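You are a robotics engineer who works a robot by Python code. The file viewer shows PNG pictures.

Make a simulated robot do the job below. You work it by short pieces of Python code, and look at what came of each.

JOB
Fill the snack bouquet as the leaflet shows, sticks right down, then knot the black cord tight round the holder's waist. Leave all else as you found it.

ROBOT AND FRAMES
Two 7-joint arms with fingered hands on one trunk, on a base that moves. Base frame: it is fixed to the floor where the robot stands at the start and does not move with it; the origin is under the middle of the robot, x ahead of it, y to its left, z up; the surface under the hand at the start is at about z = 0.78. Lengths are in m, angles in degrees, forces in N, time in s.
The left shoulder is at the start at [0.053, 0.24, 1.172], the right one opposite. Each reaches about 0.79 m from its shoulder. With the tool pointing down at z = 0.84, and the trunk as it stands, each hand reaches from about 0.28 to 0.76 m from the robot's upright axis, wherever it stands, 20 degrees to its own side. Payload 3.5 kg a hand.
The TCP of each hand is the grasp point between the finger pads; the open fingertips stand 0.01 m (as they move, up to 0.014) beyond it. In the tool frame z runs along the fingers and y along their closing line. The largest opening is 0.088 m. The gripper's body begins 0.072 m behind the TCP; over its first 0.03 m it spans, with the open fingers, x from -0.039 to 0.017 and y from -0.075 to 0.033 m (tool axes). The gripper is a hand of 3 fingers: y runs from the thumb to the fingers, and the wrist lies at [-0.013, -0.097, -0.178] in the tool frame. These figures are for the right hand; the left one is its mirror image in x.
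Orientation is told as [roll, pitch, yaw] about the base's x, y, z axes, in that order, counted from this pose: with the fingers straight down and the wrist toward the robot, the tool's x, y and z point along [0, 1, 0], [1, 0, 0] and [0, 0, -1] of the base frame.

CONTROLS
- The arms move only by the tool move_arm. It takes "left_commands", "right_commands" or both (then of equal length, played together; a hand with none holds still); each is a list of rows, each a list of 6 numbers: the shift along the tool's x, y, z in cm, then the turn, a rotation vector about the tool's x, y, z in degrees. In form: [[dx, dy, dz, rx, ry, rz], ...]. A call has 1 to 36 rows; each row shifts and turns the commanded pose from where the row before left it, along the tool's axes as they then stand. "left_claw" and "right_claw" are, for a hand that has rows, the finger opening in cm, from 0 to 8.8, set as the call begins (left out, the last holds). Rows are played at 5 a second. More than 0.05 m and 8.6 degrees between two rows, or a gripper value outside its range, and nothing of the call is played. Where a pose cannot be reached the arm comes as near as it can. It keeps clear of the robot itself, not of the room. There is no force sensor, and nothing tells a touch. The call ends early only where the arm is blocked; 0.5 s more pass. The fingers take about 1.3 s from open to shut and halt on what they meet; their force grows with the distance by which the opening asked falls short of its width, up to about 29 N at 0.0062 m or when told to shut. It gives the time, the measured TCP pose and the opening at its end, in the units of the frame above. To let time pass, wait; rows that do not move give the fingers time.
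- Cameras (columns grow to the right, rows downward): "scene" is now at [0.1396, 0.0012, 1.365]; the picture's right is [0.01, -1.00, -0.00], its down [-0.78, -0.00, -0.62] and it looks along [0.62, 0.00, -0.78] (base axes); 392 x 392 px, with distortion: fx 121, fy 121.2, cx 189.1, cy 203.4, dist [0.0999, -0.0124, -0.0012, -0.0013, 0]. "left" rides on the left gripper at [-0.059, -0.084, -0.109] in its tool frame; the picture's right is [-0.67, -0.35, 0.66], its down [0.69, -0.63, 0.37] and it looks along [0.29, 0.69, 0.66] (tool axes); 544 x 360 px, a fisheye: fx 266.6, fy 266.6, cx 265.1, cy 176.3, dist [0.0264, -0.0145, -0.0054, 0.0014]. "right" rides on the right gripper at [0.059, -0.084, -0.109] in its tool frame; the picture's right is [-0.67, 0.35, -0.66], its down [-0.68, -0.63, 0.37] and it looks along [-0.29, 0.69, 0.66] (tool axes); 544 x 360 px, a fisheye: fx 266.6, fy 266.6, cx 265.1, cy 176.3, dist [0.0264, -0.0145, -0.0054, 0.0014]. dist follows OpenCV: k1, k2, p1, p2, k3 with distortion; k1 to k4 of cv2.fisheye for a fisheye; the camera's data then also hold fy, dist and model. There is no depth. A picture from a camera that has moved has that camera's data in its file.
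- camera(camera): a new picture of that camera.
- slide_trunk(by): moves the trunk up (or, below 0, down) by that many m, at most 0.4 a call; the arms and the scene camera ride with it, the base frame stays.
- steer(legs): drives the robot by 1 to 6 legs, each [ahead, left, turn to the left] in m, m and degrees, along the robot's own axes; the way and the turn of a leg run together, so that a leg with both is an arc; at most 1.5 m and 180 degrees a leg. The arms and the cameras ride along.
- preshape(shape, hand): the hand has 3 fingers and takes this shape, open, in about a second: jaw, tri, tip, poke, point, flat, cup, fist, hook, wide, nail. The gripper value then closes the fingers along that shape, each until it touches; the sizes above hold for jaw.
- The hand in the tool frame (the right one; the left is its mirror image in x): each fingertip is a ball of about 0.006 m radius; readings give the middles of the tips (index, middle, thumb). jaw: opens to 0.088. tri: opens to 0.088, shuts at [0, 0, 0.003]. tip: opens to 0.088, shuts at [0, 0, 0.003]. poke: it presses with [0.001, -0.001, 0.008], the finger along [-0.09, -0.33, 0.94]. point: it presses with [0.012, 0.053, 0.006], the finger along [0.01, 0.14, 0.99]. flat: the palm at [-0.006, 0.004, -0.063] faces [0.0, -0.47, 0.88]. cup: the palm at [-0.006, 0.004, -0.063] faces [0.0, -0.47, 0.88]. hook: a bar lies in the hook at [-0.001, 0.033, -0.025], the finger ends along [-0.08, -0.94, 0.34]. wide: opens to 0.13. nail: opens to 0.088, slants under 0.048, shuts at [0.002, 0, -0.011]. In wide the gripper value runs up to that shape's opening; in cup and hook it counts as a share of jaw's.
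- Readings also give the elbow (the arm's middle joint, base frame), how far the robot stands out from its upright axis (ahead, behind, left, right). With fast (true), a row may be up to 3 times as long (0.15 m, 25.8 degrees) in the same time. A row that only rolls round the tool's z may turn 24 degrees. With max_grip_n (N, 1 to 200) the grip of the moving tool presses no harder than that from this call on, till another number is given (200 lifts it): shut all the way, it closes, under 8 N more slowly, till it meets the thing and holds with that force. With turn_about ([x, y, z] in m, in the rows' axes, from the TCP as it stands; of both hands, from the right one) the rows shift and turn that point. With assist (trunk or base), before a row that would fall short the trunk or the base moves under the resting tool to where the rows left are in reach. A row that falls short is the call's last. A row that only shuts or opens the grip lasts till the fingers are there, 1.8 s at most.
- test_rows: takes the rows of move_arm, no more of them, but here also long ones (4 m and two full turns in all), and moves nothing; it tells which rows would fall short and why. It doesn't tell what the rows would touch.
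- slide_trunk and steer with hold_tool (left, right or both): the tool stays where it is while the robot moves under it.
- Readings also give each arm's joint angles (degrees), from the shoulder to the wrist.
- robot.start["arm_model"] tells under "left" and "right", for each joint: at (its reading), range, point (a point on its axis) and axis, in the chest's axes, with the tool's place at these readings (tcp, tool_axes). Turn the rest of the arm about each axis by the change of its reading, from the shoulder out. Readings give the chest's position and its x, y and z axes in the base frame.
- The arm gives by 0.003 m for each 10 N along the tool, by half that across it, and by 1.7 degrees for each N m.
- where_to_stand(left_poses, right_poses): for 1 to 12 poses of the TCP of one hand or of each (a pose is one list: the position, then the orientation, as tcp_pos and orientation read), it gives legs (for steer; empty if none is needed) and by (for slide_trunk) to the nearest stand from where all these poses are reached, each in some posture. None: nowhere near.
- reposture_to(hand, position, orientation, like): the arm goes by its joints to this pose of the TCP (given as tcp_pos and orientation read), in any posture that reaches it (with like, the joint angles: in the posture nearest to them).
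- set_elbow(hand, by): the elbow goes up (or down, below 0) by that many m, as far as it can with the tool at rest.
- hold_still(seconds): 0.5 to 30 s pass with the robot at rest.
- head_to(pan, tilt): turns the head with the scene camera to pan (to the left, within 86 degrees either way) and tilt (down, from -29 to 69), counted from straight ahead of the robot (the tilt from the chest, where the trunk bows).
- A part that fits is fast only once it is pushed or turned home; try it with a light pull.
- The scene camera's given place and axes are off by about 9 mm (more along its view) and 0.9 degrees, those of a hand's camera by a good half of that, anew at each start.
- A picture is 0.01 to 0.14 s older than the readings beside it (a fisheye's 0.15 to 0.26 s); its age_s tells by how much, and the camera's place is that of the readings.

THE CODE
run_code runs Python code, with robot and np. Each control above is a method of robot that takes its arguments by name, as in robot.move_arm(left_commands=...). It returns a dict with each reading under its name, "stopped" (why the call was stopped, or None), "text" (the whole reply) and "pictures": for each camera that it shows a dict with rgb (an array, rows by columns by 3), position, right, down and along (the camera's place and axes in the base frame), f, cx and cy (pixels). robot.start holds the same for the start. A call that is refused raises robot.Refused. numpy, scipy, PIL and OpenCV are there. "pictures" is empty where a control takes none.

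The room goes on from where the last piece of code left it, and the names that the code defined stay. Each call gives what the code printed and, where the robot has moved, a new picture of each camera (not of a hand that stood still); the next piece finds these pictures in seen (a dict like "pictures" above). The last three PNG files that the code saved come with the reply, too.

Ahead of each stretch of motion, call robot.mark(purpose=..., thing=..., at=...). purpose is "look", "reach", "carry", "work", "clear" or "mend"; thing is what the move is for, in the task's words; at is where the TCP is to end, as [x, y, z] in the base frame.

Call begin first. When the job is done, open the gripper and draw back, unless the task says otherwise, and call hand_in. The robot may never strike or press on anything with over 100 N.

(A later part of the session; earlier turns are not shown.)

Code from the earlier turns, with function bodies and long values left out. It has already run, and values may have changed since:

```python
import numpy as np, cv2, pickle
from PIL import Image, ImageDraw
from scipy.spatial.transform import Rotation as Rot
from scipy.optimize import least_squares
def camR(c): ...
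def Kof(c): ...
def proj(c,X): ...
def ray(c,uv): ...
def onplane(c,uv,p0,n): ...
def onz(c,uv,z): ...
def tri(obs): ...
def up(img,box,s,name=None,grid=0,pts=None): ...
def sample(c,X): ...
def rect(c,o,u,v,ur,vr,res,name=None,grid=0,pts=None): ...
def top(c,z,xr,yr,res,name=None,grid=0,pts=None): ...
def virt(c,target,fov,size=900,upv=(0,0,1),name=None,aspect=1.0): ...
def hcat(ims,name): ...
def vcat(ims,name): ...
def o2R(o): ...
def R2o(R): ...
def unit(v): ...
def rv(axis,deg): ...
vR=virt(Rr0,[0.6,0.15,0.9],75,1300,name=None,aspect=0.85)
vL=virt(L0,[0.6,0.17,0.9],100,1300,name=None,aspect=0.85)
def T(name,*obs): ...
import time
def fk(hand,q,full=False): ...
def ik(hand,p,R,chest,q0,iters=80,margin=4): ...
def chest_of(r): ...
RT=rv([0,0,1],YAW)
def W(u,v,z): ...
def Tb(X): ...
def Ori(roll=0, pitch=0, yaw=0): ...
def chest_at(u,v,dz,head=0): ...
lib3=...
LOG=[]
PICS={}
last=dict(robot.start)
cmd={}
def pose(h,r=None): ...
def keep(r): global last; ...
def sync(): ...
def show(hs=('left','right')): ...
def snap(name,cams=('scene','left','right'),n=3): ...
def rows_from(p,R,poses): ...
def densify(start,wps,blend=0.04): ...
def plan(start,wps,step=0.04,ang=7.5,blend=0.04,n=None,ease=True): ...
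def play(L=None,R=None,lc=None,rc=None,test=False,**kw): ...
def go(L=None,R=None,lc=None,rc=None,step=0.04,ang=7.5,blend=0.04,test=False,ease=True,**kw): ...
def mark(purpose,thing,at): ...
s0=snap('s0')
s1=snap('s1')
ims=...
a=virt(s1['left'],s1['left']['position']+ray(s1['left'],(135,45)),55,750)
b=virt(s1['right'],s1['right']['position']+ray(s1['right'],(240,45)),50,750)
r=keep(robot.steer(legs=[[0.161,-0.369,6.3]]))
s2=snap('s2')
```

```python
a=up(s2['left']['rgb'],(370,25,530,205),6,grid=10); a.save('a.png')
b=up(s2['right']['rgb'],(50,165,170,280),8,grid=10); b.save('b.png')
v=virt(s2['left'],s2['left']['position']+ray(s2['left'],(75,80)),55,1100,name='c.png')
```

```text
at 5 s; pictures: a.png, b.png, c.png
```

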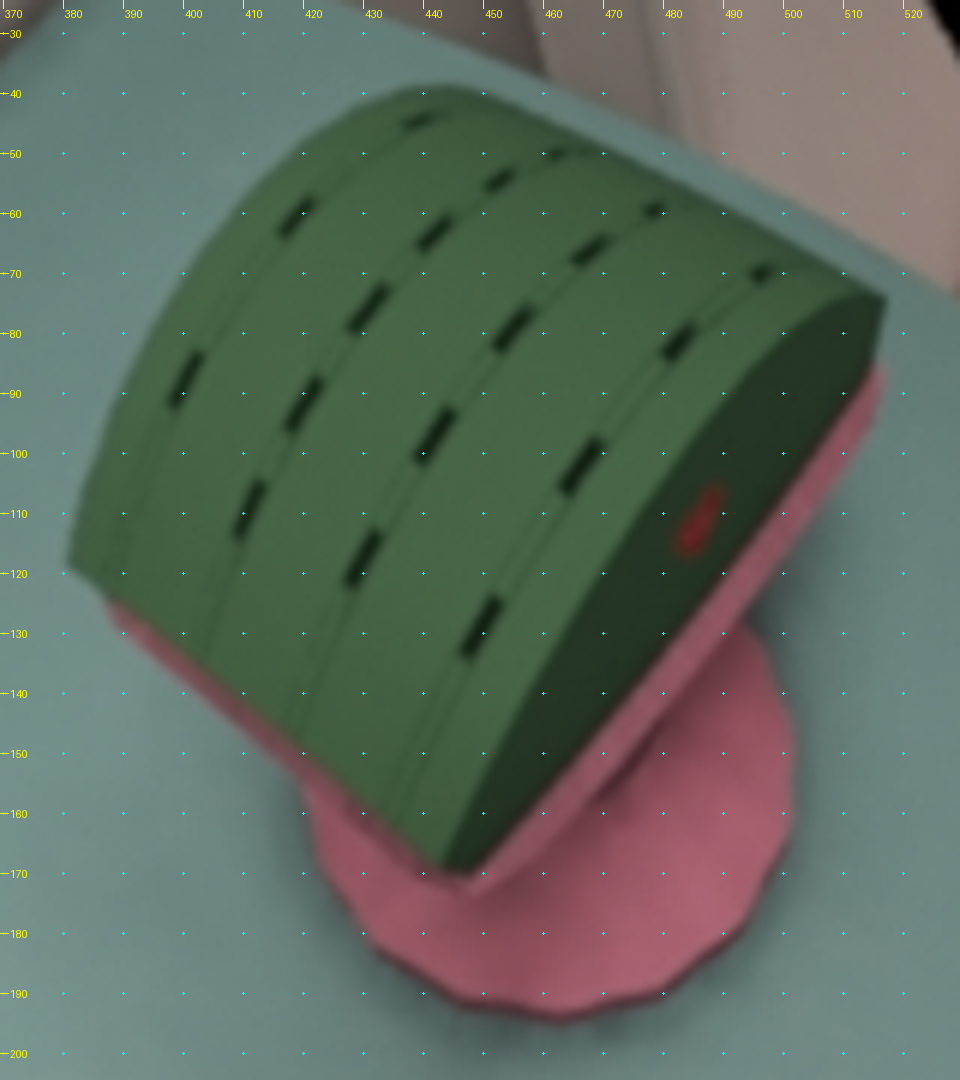

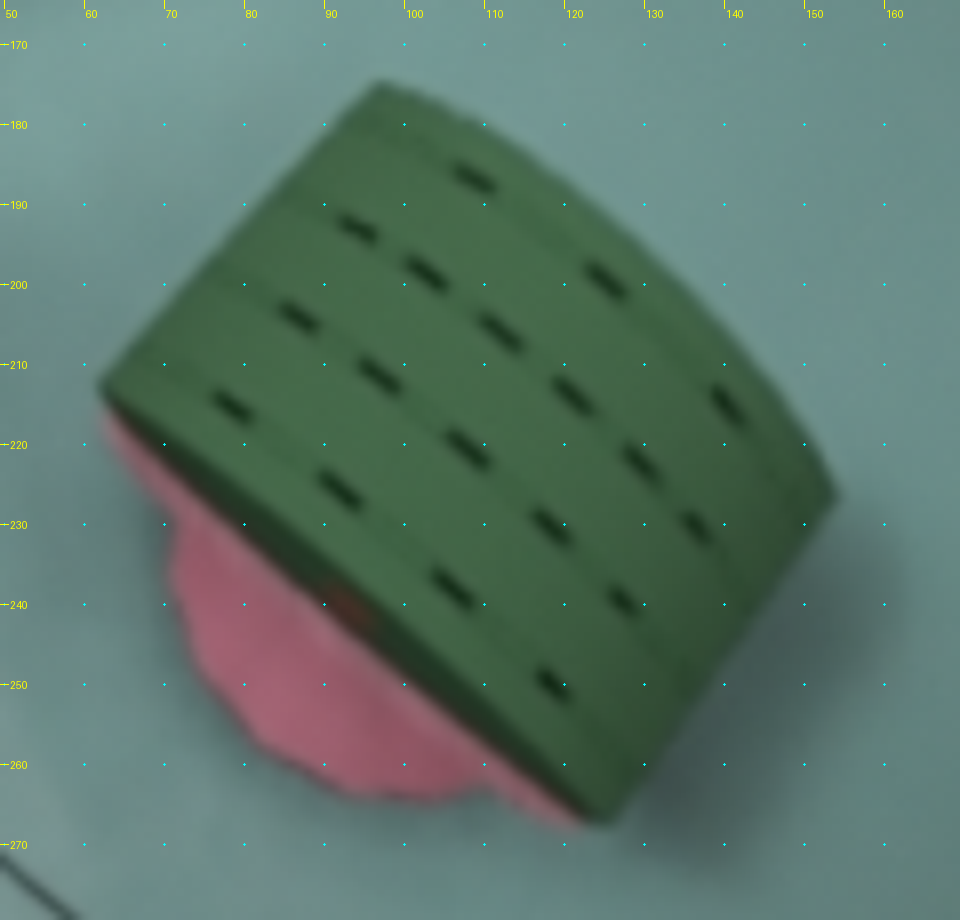

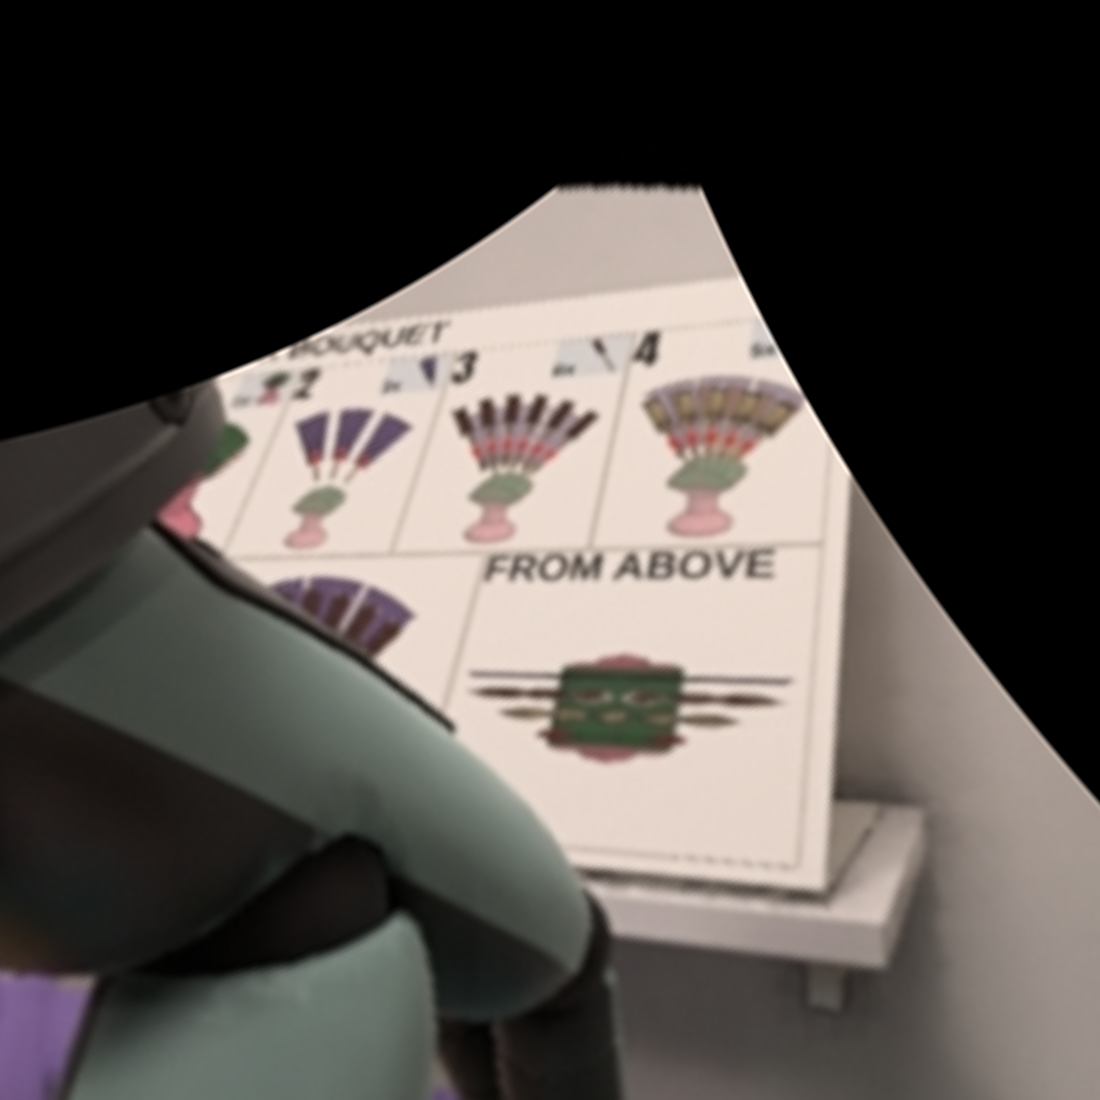

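```python
from scipy import ndimage as ndi
def darkblob(img,uv,r=6):
    g=img[...,1].astype(float); x0,y0=int(round(uv[0])),int(round(uv[1])); R_=r+5
    sub=g[y0-R_:y0+R_+1,x0-R_:x0+R_+1]
    if sub.shape!=(2*R_+1,2*R_+1): return None
    bg=ndi.grey_closing(ndi.gaussian_filter(sub,0.5),size=(r+1,r+1))
    d=np.clip(1-sub/bg,0,1)
    yy,xx=np.mgrid[-R_:R_+1,-R_:R_+1]
    near=(xx**2+yy**2)<=9; pk=np.unravel_index(np.argmax(d*near),d.shape)
    th=0.35*d[pk]; lab,n=ndi.label(d>th); m=lab==lab[pk]; w=(d-th)*m
    return np.array([x0+(w*xx).sum()/w.sum(),y0+(w*yy).sum()/w.sum()]),d[pk],m.sum()
SL=['F%d'%i for i in range(3)]+['B%d'%i for i in range(6)]+['C%d'%i for i in range(5)]+['P%d'%i for i in range(4)]  # index 0 = left
OBS={}
def addobs(sn,cam,name,uv,sig=0.5): OBS[(sn,cam,name)]=(np.array(uv,float),sig)
l=[(186,380),(296,218),(419,121),(250,510),(304,403),(368,309),(434,234),(499,180),(556,153),(363,559),(435,435),(513,329),(591,250),(653,210),(481,627),(581,467),(679,342),(761,273)]
r_=[(474,178),(606,280),(728,407),(358,230),(426,273),(501,333),(573,397),(642,465),(696,527),(299,318),(380,377),(468,449),(552,527),(623,601),(233,408),(340,491),(453,589),(553,686)]
for n,a,b in zip(SL,l,r_):
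    ua=darkblob(s2['left']['rgb'],(370+a[0]/6-.5,25+a[1]/6-.5))[0]; ub=darkblob(s2['right']['rgb'],(50+b[0]/8-.5,165+b[1]/8-.5))[0]
    addobs('s2','left',n,ua,0.25); addobs('s2','right',n,ub,0.25)
    X,e=tri([(s2['left'],ua),(s2['right'],ub)]); print(n,Tb(X),e)
```

```text
F0 [0.0406 0.056  0.9908] [array([0.8, 0.1]), array([ 0.1, -0.5])]
F1 [0.042  0.0146 0.9987] [array([0.7, 0.1]), array([ 0.1, -0.5])]
F2 [ 0.0432 -0.0282  0.9893] [array([0.7, 0.1]), array([ 0.1, -0.5])]
B0 [0.0123 0.069  0.9846] [array([1. , 0.2]), array([ 0.1, -0.6])]
B1 [0.013  0.0483 0.9941] [array([1. , 0.2]), array([ 0.1, -0.6])]
B2 [0.0139 0.0253 0.9984] [array([1. , 0.2]), array([ 0.1, -0.6])]
B3 [0.0146 0.0024 0.9979] [array([0.9, 0.2]), array([ 0.1, -0.6])]
B4 [ 0.0154 -0.0207  0.9923] [array([0.9, 0.2]), array([ 0.1, -0.6])]
B5 [ 0.0149 -0.0418  0.9831] [array([0.2, 0.1]), array([ 0. , -0.2])]
C0 [-0.0149  0.0645  0.9866] [array([1.3, 0.3]), array([ 0.2, -0.8])]
C1 [-0.0142  0.04    0.9961] [array([1.2, 0.3]), array([ 0.2, -0.7])]
C2 [-0.0129  0.0131  0.9979] [array([1.3, 0.4]), array([ 0.2, -0.8])]
C3 [-0.0124 -0.0136  0.9945] [array([1.1, 0.3]), array([ 0.2, -0.7])]
C4 [-0.0115 -0.0383  0.9841] [array([1.1, 0.4]), array([ 0.2, -0.7])]
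P0 [-0.0422  0.0617  0.9874] [array([1.5, 0.5]), array([ 0.2, -0.9])]
P1 [-0.041   0.0293  0.9969] [array([1.5, 0.5]), array([ 0.3, -0.9])]
P2 [-0.0398 -0.0047  0.9955] [array([1.5, 0.6]), array([ 0.3, -0.9])]
P3 [-0.0391 -0.037   0.9846] [array([1.3, 0.5]), array([ 0.3, -0.9])]
at 5 s; pictures: none, as the robot has not moved
```

```python
lib4=r'''
CAL={'left':np.zeros(6),'right':np.zeros(6),'scene':np.zeros(6)}   # rotvec (rad, camera axes), shift (m, camera axes)
DP={}  # per picture pose correction
PT={}
def corr(c,cal,dp=None):
    R=camR(c); p=np.array(c['position'])+R@cal[3:]; R2=R@Rot.from_rotvec(cal[:3]).as_matrix()
    if dp is not None:
        piv=c['tool'][0] if 'tool' in c else p
        Q=Rot.from_rotvec(dp[:3]).as_matrix(); p=piv+Q@(p-piv)+dp[3:]; R2=Q@R2
    d=dict(c); d['position']=p; d['right'],d['down'],d['along']=R2.T
    return d
def C(sn,cam): return corr(PICS[sn][cam],CAL[cam],DP.get((sn,cam)))
def gray(c): return cv2.cvtColor(c['rgb'],cv2.COLOR_RGB2GRAY).astype(np.float32)
def inview(c,X,m=8):
    Y=(np.asarray(X)-c['position'])@camR(c)
    if Y[2]<0.3*np.linalg.norm(Y): return False
    uv=proj(c,X); h,w=c['rgb'].shape[:2]
    return m<uv[0]<w-m and m<uv[1]<h-m
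def match(ca,cb,X,n,hw=7,sr=7,ga=None,gb=None):
    """patch round X (plane normal n) from picture a, found in picture b"""
    ub=proj(cb,X); yy,xx=np.mgrid[-hw:hw+1,-hw:hw+1]
    G=np.stack([ub[0]+xx,ub[1]+yy],-1).reshape(-1,2)
    Pp=onplane(cb,G,X,n); ua=proj(ca,Pp).reshape(2*hw+1,2*hw+1,2).astype(np.float32)
    sc=np.sqrt(abs(np.linalg.det(np.array([ua[hw,hw+1]-ua[hw,hw],ua[hw+1,hw]-ua[hw,hw]]))))
    if not(0.4<sc<2.5): return None
    ga=gray(ca) if ga is None else ga; gb=gray(cb) if gb is None else gb
    if sc>1.2: ga=cv2.GaussianBlur(ga,(0,0),0.8*np.sqrt(sc*sc-1))
    t=cv2.remap(ga,ua[...,0],ua[...,1],cv2.INTER_CUBIC)
    w=cv2.getRectSubPix(gb,(2*(hw+sr)+1,2*(hw+sr)+1),(float(ub[0]),float(ub[1])))
    if sc<0.83: w=cv2.GaussianBlur(w,(0,0),0.8*np.sqrt(1/sc/sc-1))
    if t.std()<4: return None
    m=cv2.matchTemplate(w,t,cv2.TM_CCOEFF_NORMED); j,i=np.unravel_index(np.argmax(m),m.shape)
    if i in(0,2*sr) or j in(0,2*sr): return None
    g=np.array([m[j,i+1]-m[j,i-1],m[j+1,i]-m[j-1,i]])/2
    hxy=(m[j+1,i+1]-m[j+1,i-1]-m[j-1,i+1]+m[j-1,i-1])/4
    Hs=np.array([[m[j,i+1]-2*m[j,i]+m[j,i-1],hxy],[hxy,m[j+1,i]-2*m[j,i]+m[j-1,i]]])
    ev=np.linalg.eigvalsh(-Hs)
    if ev[0]<0.012: return None
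    d=-np.linalg.solve(Hs,g)
    if abs(d).max()>1: return None
    return ub+np.array([i-sr,j-sr])+d,m[j,i]
def bundle(use=None,verbose=True,fix=None):
    from scipy.sparse import lil_matrix
    obs=[(k,v) for k,v in OBS.items() if (use is None or use(k))]
    cnt={}
    for k,v in obs: cnt[k[2]]=cnt.get(k[2],0)+1
    obs=[(k,v) for k,v in obs if cnt[k[2]]>=2]
    names=sorted({k[2] for k,v in obs}); views=sorted({k[:2] for k,v in obs}); cams=['left','right','scene']
    for nme in names:
        if nme not in PT: PT[nme]=tri([(C(*k[:2]),v[0]) for k,v in obs if k[2]==nme])[0]
    ni={n:i for i,n in enumerate(names)}; nv=len(views); o1=18; o2=18+6*nv
    x0=np.r_[np.concatenate([CAL[c] for c in cams]),np.concatenate([DP.get(v,np.zeros(6)) for v in views]),np.concatenate([PT[n] for n in names])]
    by={v:[(ni[k[2]],val[0],val[1]) for k,val in obs if k[:2]==v] for v in views}
    by={v:(np.array([a[0] for a in l]),np.array([a[1] for a in l]),np.array([a[2] for a in l])) for v,l in by.items()}
    sc=np.r_[[np.radians(.35)]*3,[.003]*3,[np.radians(.35)]*3,[.003]*3,[np.radians(.6)]*3,[.006]*3]
    sd=np.concatenate([np.r_[[np.radians(.08)]*3,[.0005]*3] if v[1]!='scene' else np.r_[[np.radians(.15)]*3,[.001]*3] for v in views])
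    def f(x,raw=False):
        Pn=x[o2:].reshape(-1,3); out=[]
        for i,v in enumerate(views):
            ci=cams.index(v[1]); c=corr(PICS[v[0]][v[1]],x[6*ci:6*ci+6],x[o1+6*i:o1+6*i+6]); idx,uv,sg=by[v]
            e=proj(c,Pn[idx])-uv
            if raw: out.append(e); continue
            e=e/sg[:,None]; r2=(e**2).sum(1)+1e-9; e=e*np.sqrt(4*np.log1p(r2/4)/r2)[:,None]
            out.append(e.ravel())
        if raw: return out
        return np.concatenate(out+[x[:18]/sc,x[o1:o2]/sd])
    m=len(f(x0)); Sp=lil_matrix((m,len(x0)),dtype=int); r=0
    for i,v in enumerate(views):
        ci=cams.index(v[1])
        for j in by[v][0]:
            Sp[r:r+2,6*ci:6*ci+6]=1; Sp[r:r+2,o1+6*i:o1+6*i+6]=1; Sp[r:r+2,o2+3*j:o2+3*j+3]=1; r+=2
    for j in range(o2): Sp[r+j,j]=1
    from scipy.optimize._numdiff import approx_derivative,group_columns
    from scipy.sparse.linalg import spsolve
    from scipy.sparse import identity
    Sp=Sp.tocsr(); gr=group_columns(Sp); x=x0.copy(); lam=1.0; fx=f(x)
    for it in range(25):
        J=approx_derivative(f,x,method='2-point',abs_step=1e-6,sparsity=(Sp,gr)); A=(J.T@J).tocsc()
        for k in range(8):
            dx=-spsolve(A+lam*identity(len(x),format='csc'),J.T@fx); f2=f(x+dx)
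            if f2@f2<fx@fx: break
            lam=lam*10+100
        gain=fx@fx-f2@f2
        if gain>0: x=x+dx; fx=f2; lam/=10
        if gain<0.05: break
    for i,c in enumerate(cams): CAL[c]=x[6*i:6*i+6]
    for i,v in enumerate(views): DP[v]=x[o1+6*i:o1+6*i+6]
    for n,i in ni.items(): PT[n]=x[o2+3*i:o2+3*i+3]
    E=f(x,True); RES={}
    for v,e in zip(views,E):
        for j,ee in zip(by[v][0],e): RES[v+(names[j],)]=ee
    if verbose:
        from scipy.sparse.linalg import splu
        lu=splu(A+1e-3*identity(len(x),format='csc')); I=np.zeros((len(x),18)); I[:18]=np.eye(18); sg=np.sqrt(np.diag(lu.solve(I)[:18]))
        for i,c in enumerate(cams): print(c,'rot',np.degrees(CAL[c][:3]).round(2),'mm',(CAL[c][3:]*1000).round(1),'+-',np.degrees(sg[6*i:6*i+3]).round(2),(sg[6*i+3:6*i+6]*1000).round(1))
        if verbose>1:
            for v,e in zip(views,E): print('  ',v,len(e),'med px',np.median(np.linalg.norm(e,axis=1)).round(2),'dp',np.degrees(DP[v][:3]).round(2),(DP[v][3:]*1000).round(1))
    return RES
'''
open('lib4.py','w').write(lib4); exec(lib4)
# rough leaflet plane
vl=virt(s2['left'],s2['left']['position']+ray(s2['left'],(75,80)),55,1100)
va=virt(s1['left'],s1['left']['position']+ray(s1['left'],(135,45)),55,750); vb=virt(s1['right'],s1['right']['position']+ray(s1['right'],(240,45)),50,750)
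for nm,a,b in (('F',(487,568),(1094-754,306)),('E',(770,563),(1262-754,308)),('corner',(828,890),(1303-754,478)),('ledge',(886,930),(1329-754,490)),('step4 foot',(700,523),(1221-754,279))):
    X,e=tri([(vl,a),(vb,b)]); print(nm,Tb(X),e)
```

```text
F [0.2628 0.3799 1.2627] [array([-8.8,  7. ]), array([ 4.8, -4.7])]
E [0.2637 0.2522 1.2622] [array([-10.8,   7.7]), array([ 5.9, -4.1])]
corner [0.2027 0.2204 1.15  ] [array([-10.2,   8. ]), array([ 4.4, -3.7])]
ledge [0.2001 0.2011 1.1405] [array([-8.1,  6.3]), array([ 3.4, -2.8])]
step4 foot [0.2745 0.2838 1.2807] [array([-9.3,  6.9]), array([ 5.3, -3.9])]
at 5 s; pictures: none, as the robot has not moved
```

```python
U=RT[:,0];V=RT[:,1];Z=np.array([0,0,1.])
nleaf=unit(-U*0.113+Z*0.056)
PLANES=[('tab',W(0,0,0.78),Z,lambda q:-0.29<q[0]<0.33 and -0.29<q[1]<1.3),
('brd',W(0,0,0.79),Z,lambda q:-0.22<q[0]<0.12 and 0.22<q[1]<0.66),
('flo',W(0,0,0),Z,lambda q:-1<q[0]<-0.2 or (q[1]<-0.3 and q[0]<0.3)),
('leaf',W(0.2627,0.3,1.2625),nleaf,lambda q:0.2<q[1]<0.8 and 1.12<q[2]<1.45),
('lol',W(-0.157,0,0),U,lambda q:0.27<q[1]<0.63 and 0.8<q[2]<0.93),
('corn',W(-0.082,0,0),U,lambda q:0.25<q[1]<0.65 and 0.8<q[2]<1.04),
('bar',W(-0.012,0,0),U,lambda q:0.25<q[1]<0.65 and 0.8<q[2]<1.11),
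('fan',W(0.06,0,0),U,lambda q:0.22<q[1]<0.68 and 0.95<q[2]<1.13)]
def handmask(cam,shape):
    m=np.full(shape[:2],255,np.uint8)
    if cam=='scene': return m
    poly=np.array([(544,100),(400,95),(350,100),(270,145),(275,190),(300,215),(200,295),(205,335),(250,330),(345,285),(440,270),(480,360),(544,360)])
    if cam=='left': poly=poly*[-1,1]+[530,0]; poly[[0,-1],0]=0
    cv2.fillPoly(m,[poly.astype(np.int32)],0)
    yy,xx=np.mgrid[:shape[0],:shape[1]]; m[np.hypot(xx-265,yy-176)>280]=0
    return m
NF=[0]; FE={}
def harvest(ref,views,planes,sr=7,thr=0.88,maxc=150,minv=2):
    ca=C(*ref); ga=gray(ca); cs={v:C(*v) for v in views if v!=ref}; gs={v:gray(c) for v,c in cs.items()}; ms={v:handmask(v[1],c['rgb'].shape) for v,c in cs.items()}
    mk=handmask(ref[1],ca['rgb'].shape); mk[:9]=0;mk[-9:]=0;mk[:,:9]=0;mk[:,-9:]=0
    pts=cv2.goodFeaturesToTrack(cv2.GaussianBlur(ga,(0,0),0.8),maxc,0.02,9,mask=mk,blockSize=5); k=0
    for uv in pts[:,0]:
        best=None
        for nm,p0,n,ok in planes:
            X=onplane(ca,uv,p0,n)
            if (X-ca['position'])@ray(ca,uv)<0 or not ok(Tb(X)): continue
            got={}
            for v,cb in cs.items():
                if not inview(cb,X,10): continue
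                ub=proj(cb,X)
                if ms[v][int(ub[1]),int(ub[0])]==0: continue
                m=match(ca,cb,X,n,sr=sr,ga=ga,gb=gs[v])
                if m and m[1]>thr: got[v]=m
            s=sum(m[1]-0.8 for m in got.values())
            if len(got)>=minv and (best is None or s>best[0]): best=(s,nm,X,n,got)
        if best:
            name='%s%d'%(best[1],NF[0]); NF[0]+=1; PT[name]=best[2]; FE[name]=(ref,best[3]); addobs(*ref,name,uv,0.35); k+=1
            for v,m in best[4].items(): addobs(*v,name,m[0],0.35)
    print(ref,k)
HV=[(s,c) for s in('s0','s1','s2') for c in('left','right')]
t0=time.time()
for v in HV: harvest(v,HV,PLANES)
RES=bundle(verbose=2); print(time.time()-t0)
for n in SL: print(n,Tb(PT[n]))
```

```text
('s0', 'left') 11
('s0', 'right') 44
('s1', 'left') 29
('s1', 'right') 27
('s2', 'left') 15
('s2', 'right') 7
left rot [-0.16 -0.04 -0.12] mm [-2.2  1.7 -1.3] +- [0.11 0.17 0.12] [2.2 2.1 2.1]
right rot [0.25 0.14 0.57] mm [0.9 0.6 3.2] +- [0.16 0.11 0.12] [2.2 2.2 2.2]
scene rot [0. 0. 0.] mm [0. 0. 0.] +- [0.6 0.6 0.6] [6. 6. 6.]
   ('s0', 'left') 46 med px 0.11 dp [-0.07  0.12  0.01] [-0.6 -0.6 -0.1]
   ('s0', 'right') 129 med px 0.16 dp [ 0.07  0.25 -0.06] [ 0.5  0.3 -0.4]
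   ('s1', 'left') 102 med px 0.2 dp [ 0.01 -0.02 -0.04] [0.5 0.3 0.4]
   ('s1', 'right') 115 med px 0.21 dp [-0.01 -0.39  0.06] [-0.2 -0.2  0.1]
   ('s2', 'left') 56 med px 0.04 dp [ 0.06 -0.09  0.04] [ 0.1  0.4 -0.2]
   ('s2', 'right') 28 med px 0.06 dp [-0.05  0.12 -0.01] [-0.2 -0.2  0.2]
32.27957463264465
F0 [0.048  0.0565 0.9834]
F1 [0.0484 0.0144 0.9931]
F2 [ 0.0489 -0.0287  0.9846]
B0 [0.0194 0.0698 0.9764]
B1 [0.0195 0.0486 0.9872]
B2 [0.0199 0.0253 0.9925]
B3 [0.0202 0.0021 0.9927]
B4 [ 0.0206 -0.0211  0.9876]
B5 [ 0.0192 -0.0425  0.9788]
C0 [-0.0087  0.0652  0.9788]
C1 [-0.0087  0.0401  0.9897]
C2 [-0.0078  0.013   0.9926]
C3 [-0.0077 -0.0139  0.99  ]
C4 [-0.0071 -0.0386  0.98  ]
P0 [-0.037   0.0623  0.9801]
P1 [-0.0363  0.0294  0.9913]
P2 [-0.0355 -0.0049  0.991 ]
P3 [-0.0352 -0.0372  0.9809]
at 5 s; pictures: none, as the robot has not moved
```

```python
def front(c,u,vr,zr,res,name=None,grid=0.02,pts=None): return rect(c,W(u,0,0),V,Z,(max(vr),min(vr)),(max(zr),min(zr)),res,name,grid,pts)
def side(c,v,ur,zr,res,name=None,grid=0.02,pts=None): return rect(c,W(0,v,0),U,Z,(min(ur),max(ur)),(max(zr),min(zr)),res,name,grid,pts)
def plan_view(c,z,ur,vr,res,name=None,grid=0.02,pts=None): return rect(c,W(0,0,z),V,U,(max(vr),min(vr)),(max(ur),min(ur)),res,name,grid,pts)
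for k in ('tab','brd','lol','corn','bar','fan'):
    print(k); print(np.array([Tb(p) for n,p in PT.items() if n.startswith(k)]).round(3))
vcat([hcat([front(C(*v),0.06,(0.2,0.7),(0.78,1.15),0.00075) for v in (('s0','right'),('s1','right'))],None),hcat([front(C(*v),0.06,(0.2,0.7),(0.78,1.15),0.00075) for v in (('s1','left'),('s2','left'))],None)],'a.png')
hcat([up(s2['right']['rgb'],(0,0,110,200),5,grid=20),up(s2['left']['rgb'],(70,150,400,360),2.8,grid=20)],'b.png')
```

```text
tab
[[-0.263  0.404  0.775]
 [-0.161  0.485  0.798]
 [-0.086  0.521  0.801]
 [-0.159  0.226  0.788]
 [-0.209  0.224  0.789]
 [-0.21   0.226  0.788]
 [-0.083  0.316  0.801]
 [-0.084  0.52   0.797]
 [-0.17   0.257  0.8  ]
 [-0.156  0.332  0.79 ]
 [-0.209  0.224  0.788]
 [-0.157  0.224  0.787]
 [-0.157  0.227  0.789]
 [-0.182 -0.185  0.787]
 [-0.081  0.268  0.797]
 [-0.156  0.117  0.793]]
brd
[[-0.158  0.225  0.788]
 [-0.084  0.317  0.801]
 [-0.178  0.261  0.8  ]
 [-0.088  0.444  0.806]
 [-0.084  0.318  0.801]
 [-0.085  0.37   0.808]
 [-0.167  0.26   0.801]
 [-0.156  0.313  0.815]
 [-0.088  0.594  0.805]
 [-0.085  0.468  0.8  ]
 [-0.158  0.227  0.787]
 [-0.168  0.259  0.8  ]
 [-0.088  0.445  0.803]
 [-0.209  0.225  0.788]]
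lol
[[-0.149  0.308  0.884]
 [-0.151  0.394  0.89 ]
 [-0.149  0.31   0.9  ]
 [-0.155  0.564  0.894]
 [-0.163  0.509  0.823]
 [-0.152  0.432  0.892]]
corn
[[-0.083  0.294  0.831]
 [-0.07   0.341  0.92 ]
 [-0.075  0.388  1.014]
 [-0.084  0.295  0.839]
 [-0.088  0.544  0.828]]
bar
[[-0.003  0.537  1.1  ]
 [-0.003  0.498  0.977]
 [ 0.     0.417  0.979]
 [-0.001  0.47   0.98 ]
 [-0.005  0.634  0.978]
 [ 0.004  0.265  0.976]
 [ 0.002  0.349  0.979]
 [ 0.002  0.445  1.1  ]
 [ 0.001  0.515  1.099]
 [ 0.001  0.402  0.978]
 [-0.002  0.539  1.099]
 [ 0.001  0.402  1.097]
 [-0.008  0.499  1.049]
 [-0.002  0.431  1.083]
 [-0.     0.415  1.081]
 [-0.007  0.43   1.048]
 [-0.002  0.487  1.056]
 [-0.001  0.362  1.083]
 [ 0.001  0.415  0.982]
 [-0.002  0.484  0.98 ]
 [-0.002  0.499  0.981]
 [-0.     0.401  1.099]
 [-0.003  0.536  1.1  ]
 [-0.001  0.47   1.1  ]
 [ 0.002  0.446  1.099]
 [ 0.001  0.364  0.98 ]
 [ 0.001  0.516  1.1  ]
 [-0.     0.47   0.982]
 [-0.     0.377  0.981]
 [ 0.002  0.402  0.978]
 [ 0.002  0.293  0.978]
 [ 0.002  0.445  1.096]
 [-0.002  0.541  0.979]
 [-0.002  0.498  0.985]
 [ 0.001  0.514  1.098]
 [-0.004  0.499  1.083]
 [-0.002  0.429  1.082]
 [-0.001  0.362  1.082]
 [-0.005  0.357  1.053]
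 [-0.004  0.417  1.063]]
fan
[]
at 5 s; pictures: a.png, b.png
```

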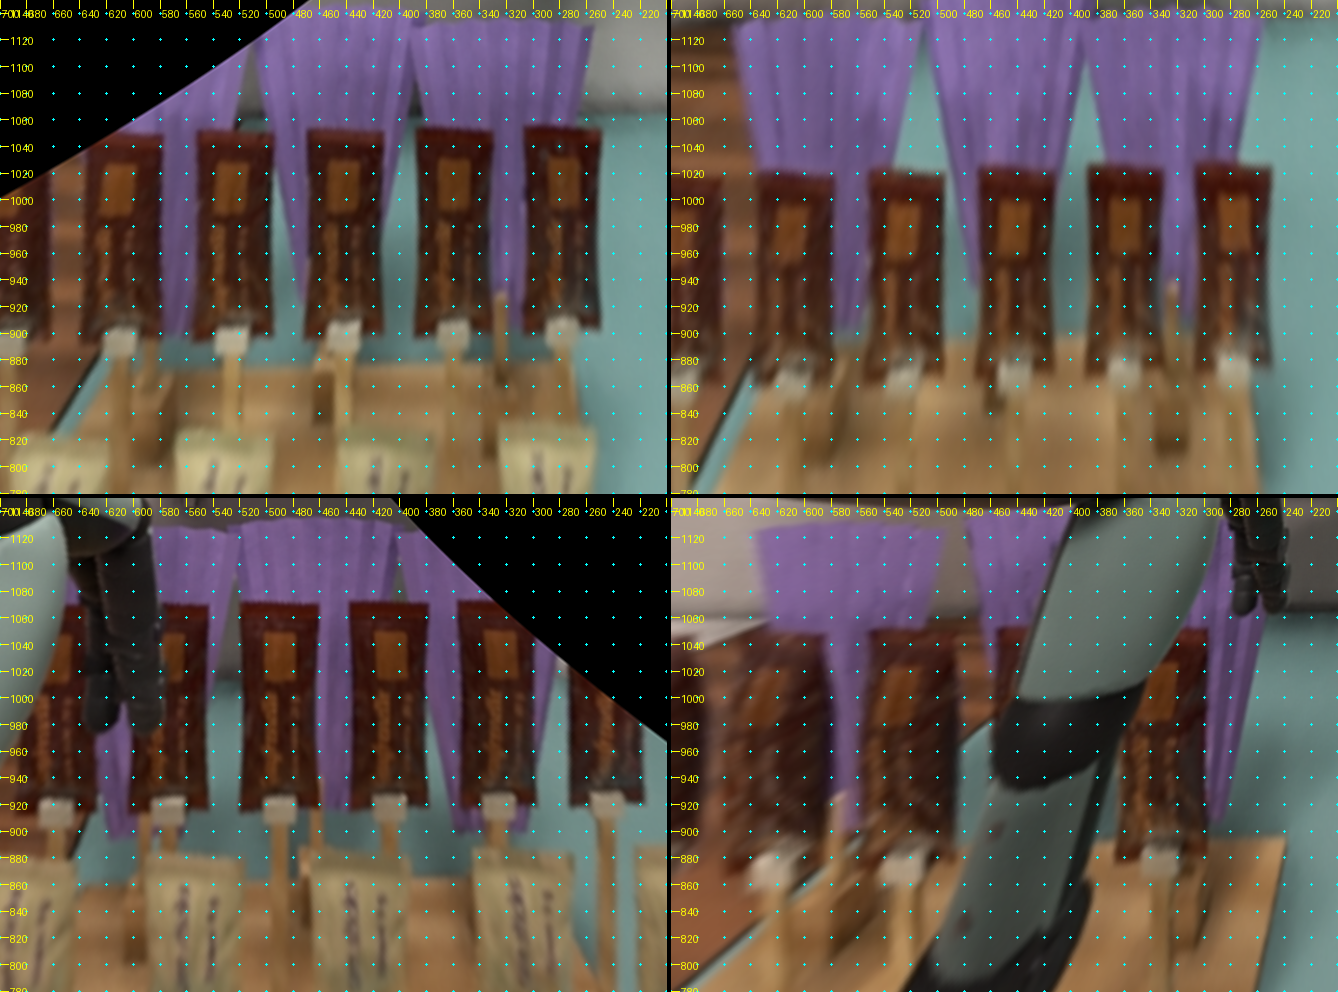

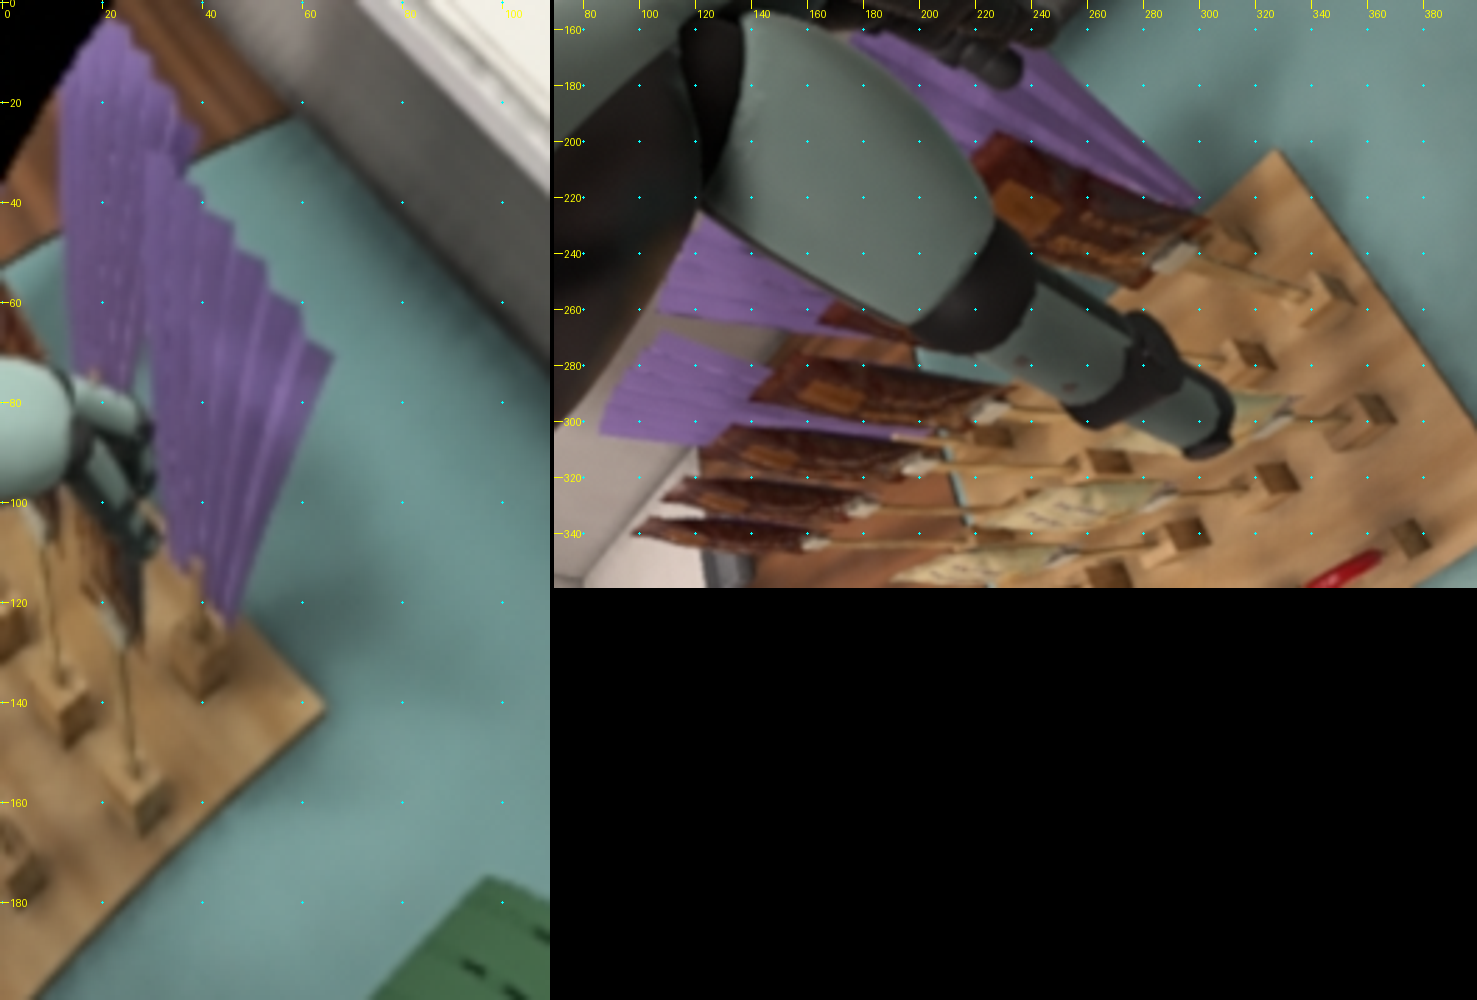

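```python
def raw(v,sn,cam,uv): c=PICS[sn][cam]; return proj(c,c['position']+ray(v,uv))
def TT(name,*obs):
    X,e=tri([(C(s,c),uv) for s,c,uv in obs]); print(name,Tb(X),e); return X
TT('fanR topright',('s0','right',raw(vR,'s0','right',(1104,243))),('s1','right',raw(vb,'s1','right',(1283-754,638))),('s2','right',(66,71)))
TT('fanR topleft',('s0','right',raw(vR,'s0','right',(782,190))),('s1','right',raw(vb,'s1','right',(1055-754,634))),('s2','right',(28,29)),('s1','left',raw(va,'s1','left',(652,587))))
TT('fanM topleft',('s1','right',raw(vb,'s1','right',(857-754,613))),('s1','left',raw(va,'s1','left',(384,570))),('s2','left',(106,261)))
TT('fanM topright',('s0','right',raw(vR,'s0','right',(817,169))),('s1','right',raw(vb,'s1','right',(1076-754,613))),('s1','left',raw(va,'s1','left',(665,577))))
TT('fanL topright',('s1','right',raw(vb,'s1','right',(860-754,631))),('s1','left',raw(va,'s1','left',(400,578))),('s2','left',(107,268)))
TT('fanL topleft',('s0','left',raw(vL,'s0','left',(203,117))),('s2','left',(86,304)))
vcat([hcat([front(C(*v),0.07,(0.22,0.42),(0.78,1.16),0.0005) for v in (('s0','right'),('s1','right'),('s2','right'))],None)],'a.png')
```

```text
fanR topright [0.0817 0.2498 1.1169] [array([-0.5,  0.6]), array([ 0.4, -0.1]), array([-0. , -0.5])]
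fanR topleft [0.0795 0.3963 1.1158] [array([0.3, 0.6]), array([-0.6,  0.1]), array([ 0.5, -1.8]), array([1.6, 0.2])]
fanM topleft [0.0953 0.531  1.1168] [array([-0.5, -0.9]), array([ 0.4, -1.2]), array([0.9, 0.3])]
fanM topright [0.1008 0.3849 1.116 ] [array([-0.3,  0.6]), array([-0. , -0.6]), array([ 0.2, -0.3])]
fanL topright [0.0766 0.5217 1.119 ] [array([-0.5, -0.5]), array([ 0.3, -0.7]), array([ 0.4, -0. ])]
fanL topleft [0.0756 0.6678 1.1175] [array([0.1, 0. ]), array([-0.1,  0. ])]
at 5 s; pictures: a.png
```

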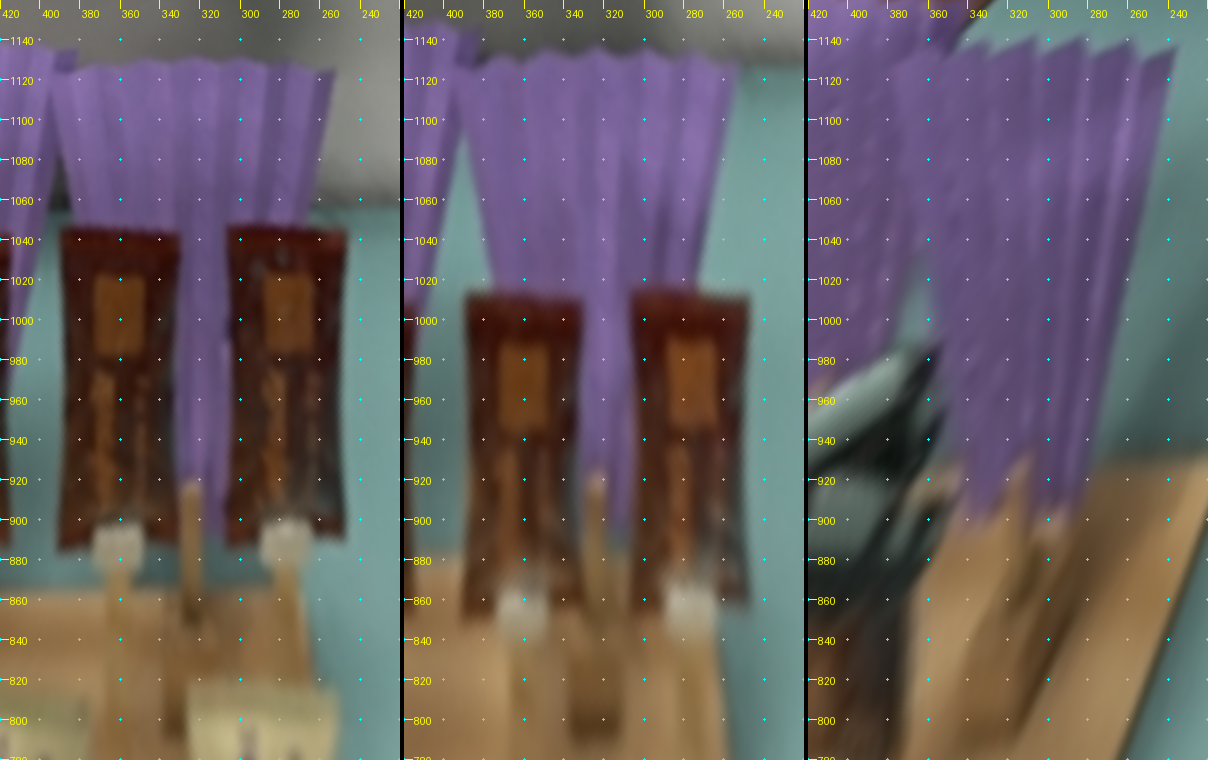

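```python
a=TT('BL',('s2','left',(380.3,118.3)),('s2','right',(96.6,174.3)))
b=TT('FL',('s2','left',(442.5,169)),('s2','right',(61.5,212.3)))
c=TT('FR',('s2','left',(516.7,73.5)),('s2','right',(125.5,267)))
print(np.linalg.norm(a-b),np.linalg.norm(b-c))
LP=np.array([p for n,p in PT.items() if n.startswith('leaf')]); print(len(LP)); 
c0=np.median(LP,0); nl=np.linalg.svd(LP-LP.mean(0))[2][2]; print(Tb(c0),nl@RT,((LP-c0)@nl*1000).round(0))
nl=nl*np.sign(nl[2]); lu=unit(np.cross(Z,nl)); lv=np.cross(nl,lu); print(lu@RT,lv@RT)
o=onplane(C('s2','left'),(118,84),LP.mean(0),nl)
vcat([rect(C(*v),o,lu,lv,(-0.08,0.08),(0.035,-0.035),0.00013,grid=0.01) for v in (('s2','left'),('s0','right'))],'a.png')
```

```text
BL [0.0608 0.0979 0.9537] [array([-0.1, -0. ]), array([-0. ,  0.1])]
FL [-0.0515  0.0955  0.9537] [array([-0.3, -0.1]), array([-0. ,  0.2])]
FR [-0.0476 -0.07    0.9548] [array([-0.3, -0.1]), array([-0.1,  0.2])]
0.11225127321224285 0.16548605564000554
26
[0.2312 0.2776 1.213 ] [ 0.8902 -0.0089 -0.4555] [ 1.  1.  5.  0. 15.  1.  1.  5.  1.  5.  1.  2.  1.  5.  1.  1.  5.  1.  3.  1.  2.  1.  6.  0.  9. -1.]
[-0.0099 -1.      0.    ] [ 0.4555 -0.0045  0.8902]
at 5 s; pictures: a.png
```

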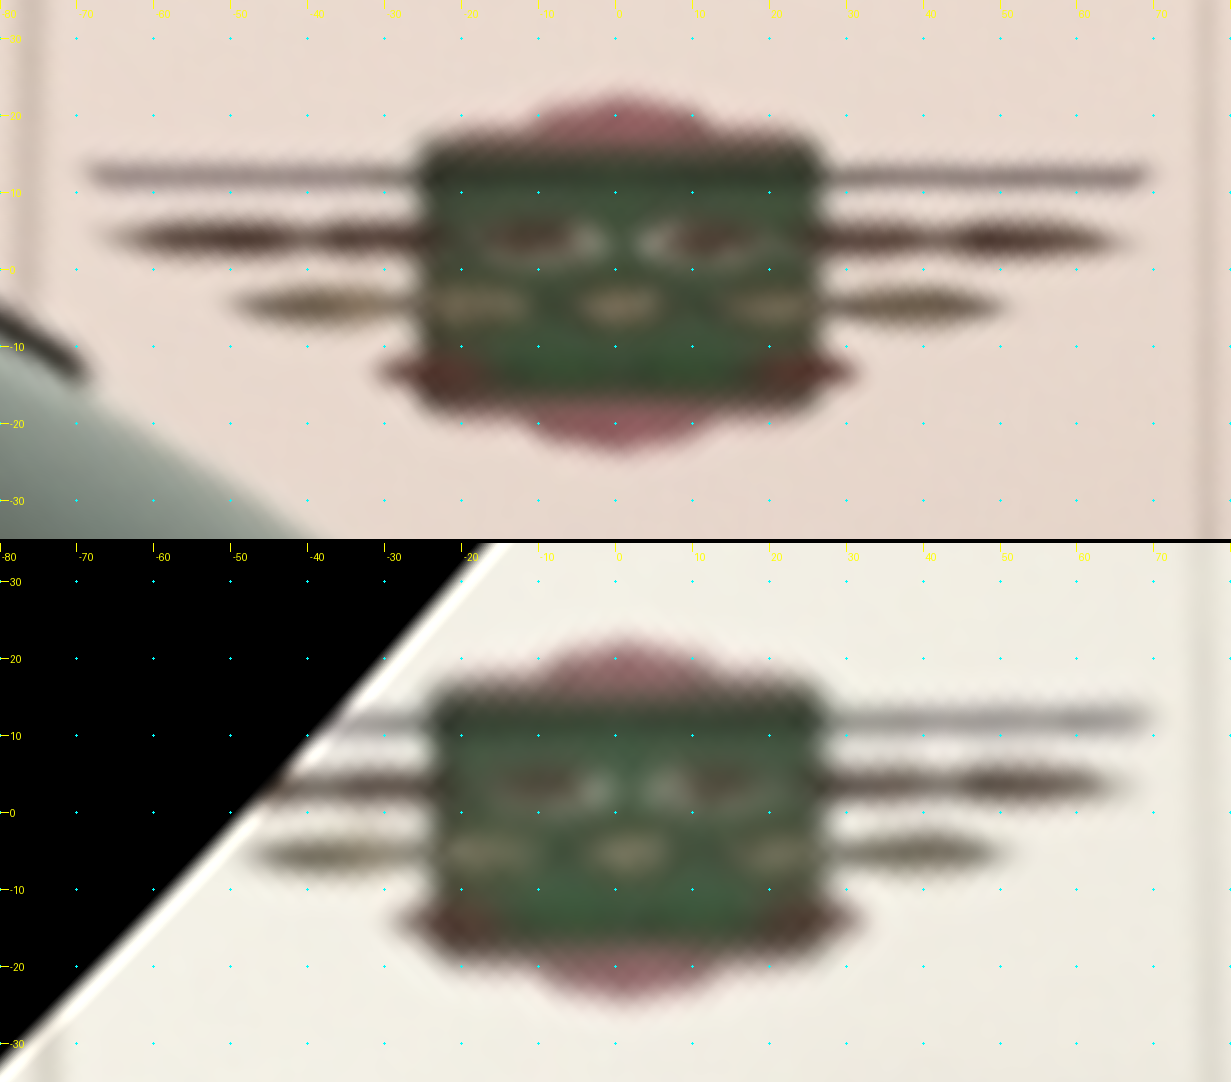

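```python
lib5=r'''
def fit_holder(verbose=True):
    row=np.array(['FBCP'.index(n[0]) for n in SL]); k=np.array([int(n[1]) for n in SL])-(np.array([3,6,5,4])[row]-1)/2
    X=np.array([Tb(PT[n]) for n in SL])
    def mod(x):
        a=np.radians(k*x[6:10][row]); loc=np.stack([(1.5-row)*x[5],-x[4]*np.sin(a),x[4]*np.cos(a)],1)
        return loc@rv([0,0,1],x[3]).T+x[:3],np.degrees(a)
    s=least_squares(lambda x:((mod(x)[0]-X)*1000).ravel(),[0.006,0.013,0.888,1.5,0.105,0.028,24,12.8,14.8,18.7],loss='soft_l1',f_scale=0.3)
    M,a=mod(s.x)
    if verbose: print('holder',s.x,'rms',np.sqrt(np.mean(s.fun**2)).round(2))
    global HP,SLOT; HP=s.x
    SLOT={n:(W(*m),Ori(roll=ai,yaw=s.x[3]),ai) for n,m,ai in zip(SL,M,a)}   # entry, frame (z goes in), lean to the right
def cam_in_tool(h,sn='s2'):
    c=corr(PICS[sn][h],CAL[h]); p,R=c['tool']; return R.T@(c['position']-p),R.T@camR(c)
def cam_at(h,p,R):
    t,Q=cam_in_tool(h); c=dict(PICS['s2'][h]); c['position']=p+R@t; c['right'],c['down'],c['along']=(R@Q).T; return c
def look_pose(h,Cp,tgt,px,spin=0):
    """tool pose with the camera at Cp, target at pixel px, picture level when spin=0"""
    t,Q=cam_in_tool(h); c=PICS['s2'][h]; dc=camR(c).T@ray(c,px); d=unit(tgt-Cp)
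    def fr(a,dn): r=unit(np.cross(dn,a)); return np.stack([r,np.cross(a,r),a],1)
    Rc=rv(d,spin)@fr(d,-Z)@fr(dc,np.array([0,1.,0])).T; R=Rc@Q.T
    return Cp-R@t,R
'''
open('lib5.py','w').write(lib5); exec(lib5); fit_holder()
print({n:round(v[2],1) for n,v in SLOT.items()})
ch=chest_of(last)
for spin in (0,-20,20):
    p,R=look_pose('right',W(-0.19,-0.05,1.135),W(0.01,0.013,1.0),(140,170),spin)
    q,e,pts=ik('right',p,R,ch,last['right_joint angles'],200)
    print(spin,Tb(p),R2o(RT.T@R),q.round(),e,'elbow',Tb(pts[3]),'wrist',Tb(pts[5]))
OBSP=look_pose('right',W(-0.19,-0.05,1.135),W(0.01,0.013,1.0),(140,170),0)
pre=(W(0.080,0.323,1.155),Ori(-20))
go(L=[(W(-0.03,0.26,1.19),Ori(-8)),(W(0.075,0.323,1.19),Ori(-20)),pre],R=[OBSP],test=True)
for rel in (12,20,24):
    e,Rs,a=SLOT['F2']; p=e-Rs[:,2]*0.33; R=Rs@rv([0,1,0],-rel)
    print(rel,R2o(RT.T@R),ik('left',p,R,ch,[92,-8,-46,47,61,-111,95])[:2])
```

```text
holder [ 0.0061  0.0134  0.8859  0.9338  0.1071  0.0281 23.4426 12.6328 14.524  18.4752] rms 0.46
{'F0': np.float64(-23.4), 'F1': np.float64(0.0), 'F2': np.float64(23.4), 'B0': np.float64(-31.6), 'B1': np.float64(-18.9), 'B2': np.float64(-6.3), 'B3': np.float64(6.3), 'B4': np.float64(18.9), 'B5': np.float64(31.6), 'C0': np.float64(-29.0), 'C1': np.float64(-14.5), 'C2': np.float64(0.0), 'C3': np.float64(14.5), 'C4': np.float64(29.0), 'P0': np.float64(-27.7), 'P1': np.float64(-9.2), 'P2': np.float64(9.2), 'P3': np.float64(27.7)}
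0 [-0.085  -0.0802  1.0403] [ 33.5492 -14.7942 -22.2601] [ 136.  -18. -143.  126. -160.   76.   27.] 0.06154772236326037 elbow [-0.275  -0.0211  1.4505] wrist [-0.2765 -0.0685  1.1671]
-20 [-0.0714 -0.0829  1.0592] [ 18.4415 -23.6924  -6.3351] [ 140.  -16. -143.  126. -160.   75.    8.] 0.06711380008415609 elbow [-0.2831 -0.0225  1.468 ] wrist [-0.2649 -0.0639  1.1842]
20 [-0.0989 -0.0699  1.0245] [ 45.3076  -2.6529 -34.9645] [ 132.  -19. -143.  125. -160.   76.   47.] 0.05250914379815055 elbow [-0.267  -0.0217  1.4347] wrist [-0.2836 -0.068   1.1516]
TEST 11 right hand would fall short: row 7, 8, 9, 10, 11 (row 7: joint 5 at its end (1 is at the shoulder); short by 0.009 m and 1.0 degrees; another posture of the arm reaches the last pose; with assist the robot looks for a place from which the rows are in reach)
left fingertips at the last pose, as now bent (base frame): [[0.746, 0.045, 1.157], [0.745, 0.058, 1.151], [0.647, 0.039, 1.156]]
right fingertips at the last pose, as now bent (base frame): [[0.626, -0.382, 1.055], [0.626, -0.394, 1.047], [0.533, -0.361, 1.028]]
12 [11.4426  0.      0.9338] (array([ 104.8047,  -10.7563,  -39.0729,   31.2698,   68.7889, -117.4431,   88.5573]), np.float64(5.9679232263905024e-05))
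20 [3.4426 0.     0.9338] (array([  97.9603,   -6.0888,  -37.0657,   44.9169,   70.1345, -119.8168,   95.4605]), np.float64(2.8388347090705766e-05))
24 [-0.5574  0.      0.9338] (array([  95.2194,   -4.2697,  -36.2816,   50.0455,   70.4283, -119.435 ,   97.7205]), np.float64(1.2112189596705472e-05))
at 5 s; pictures: scene
```

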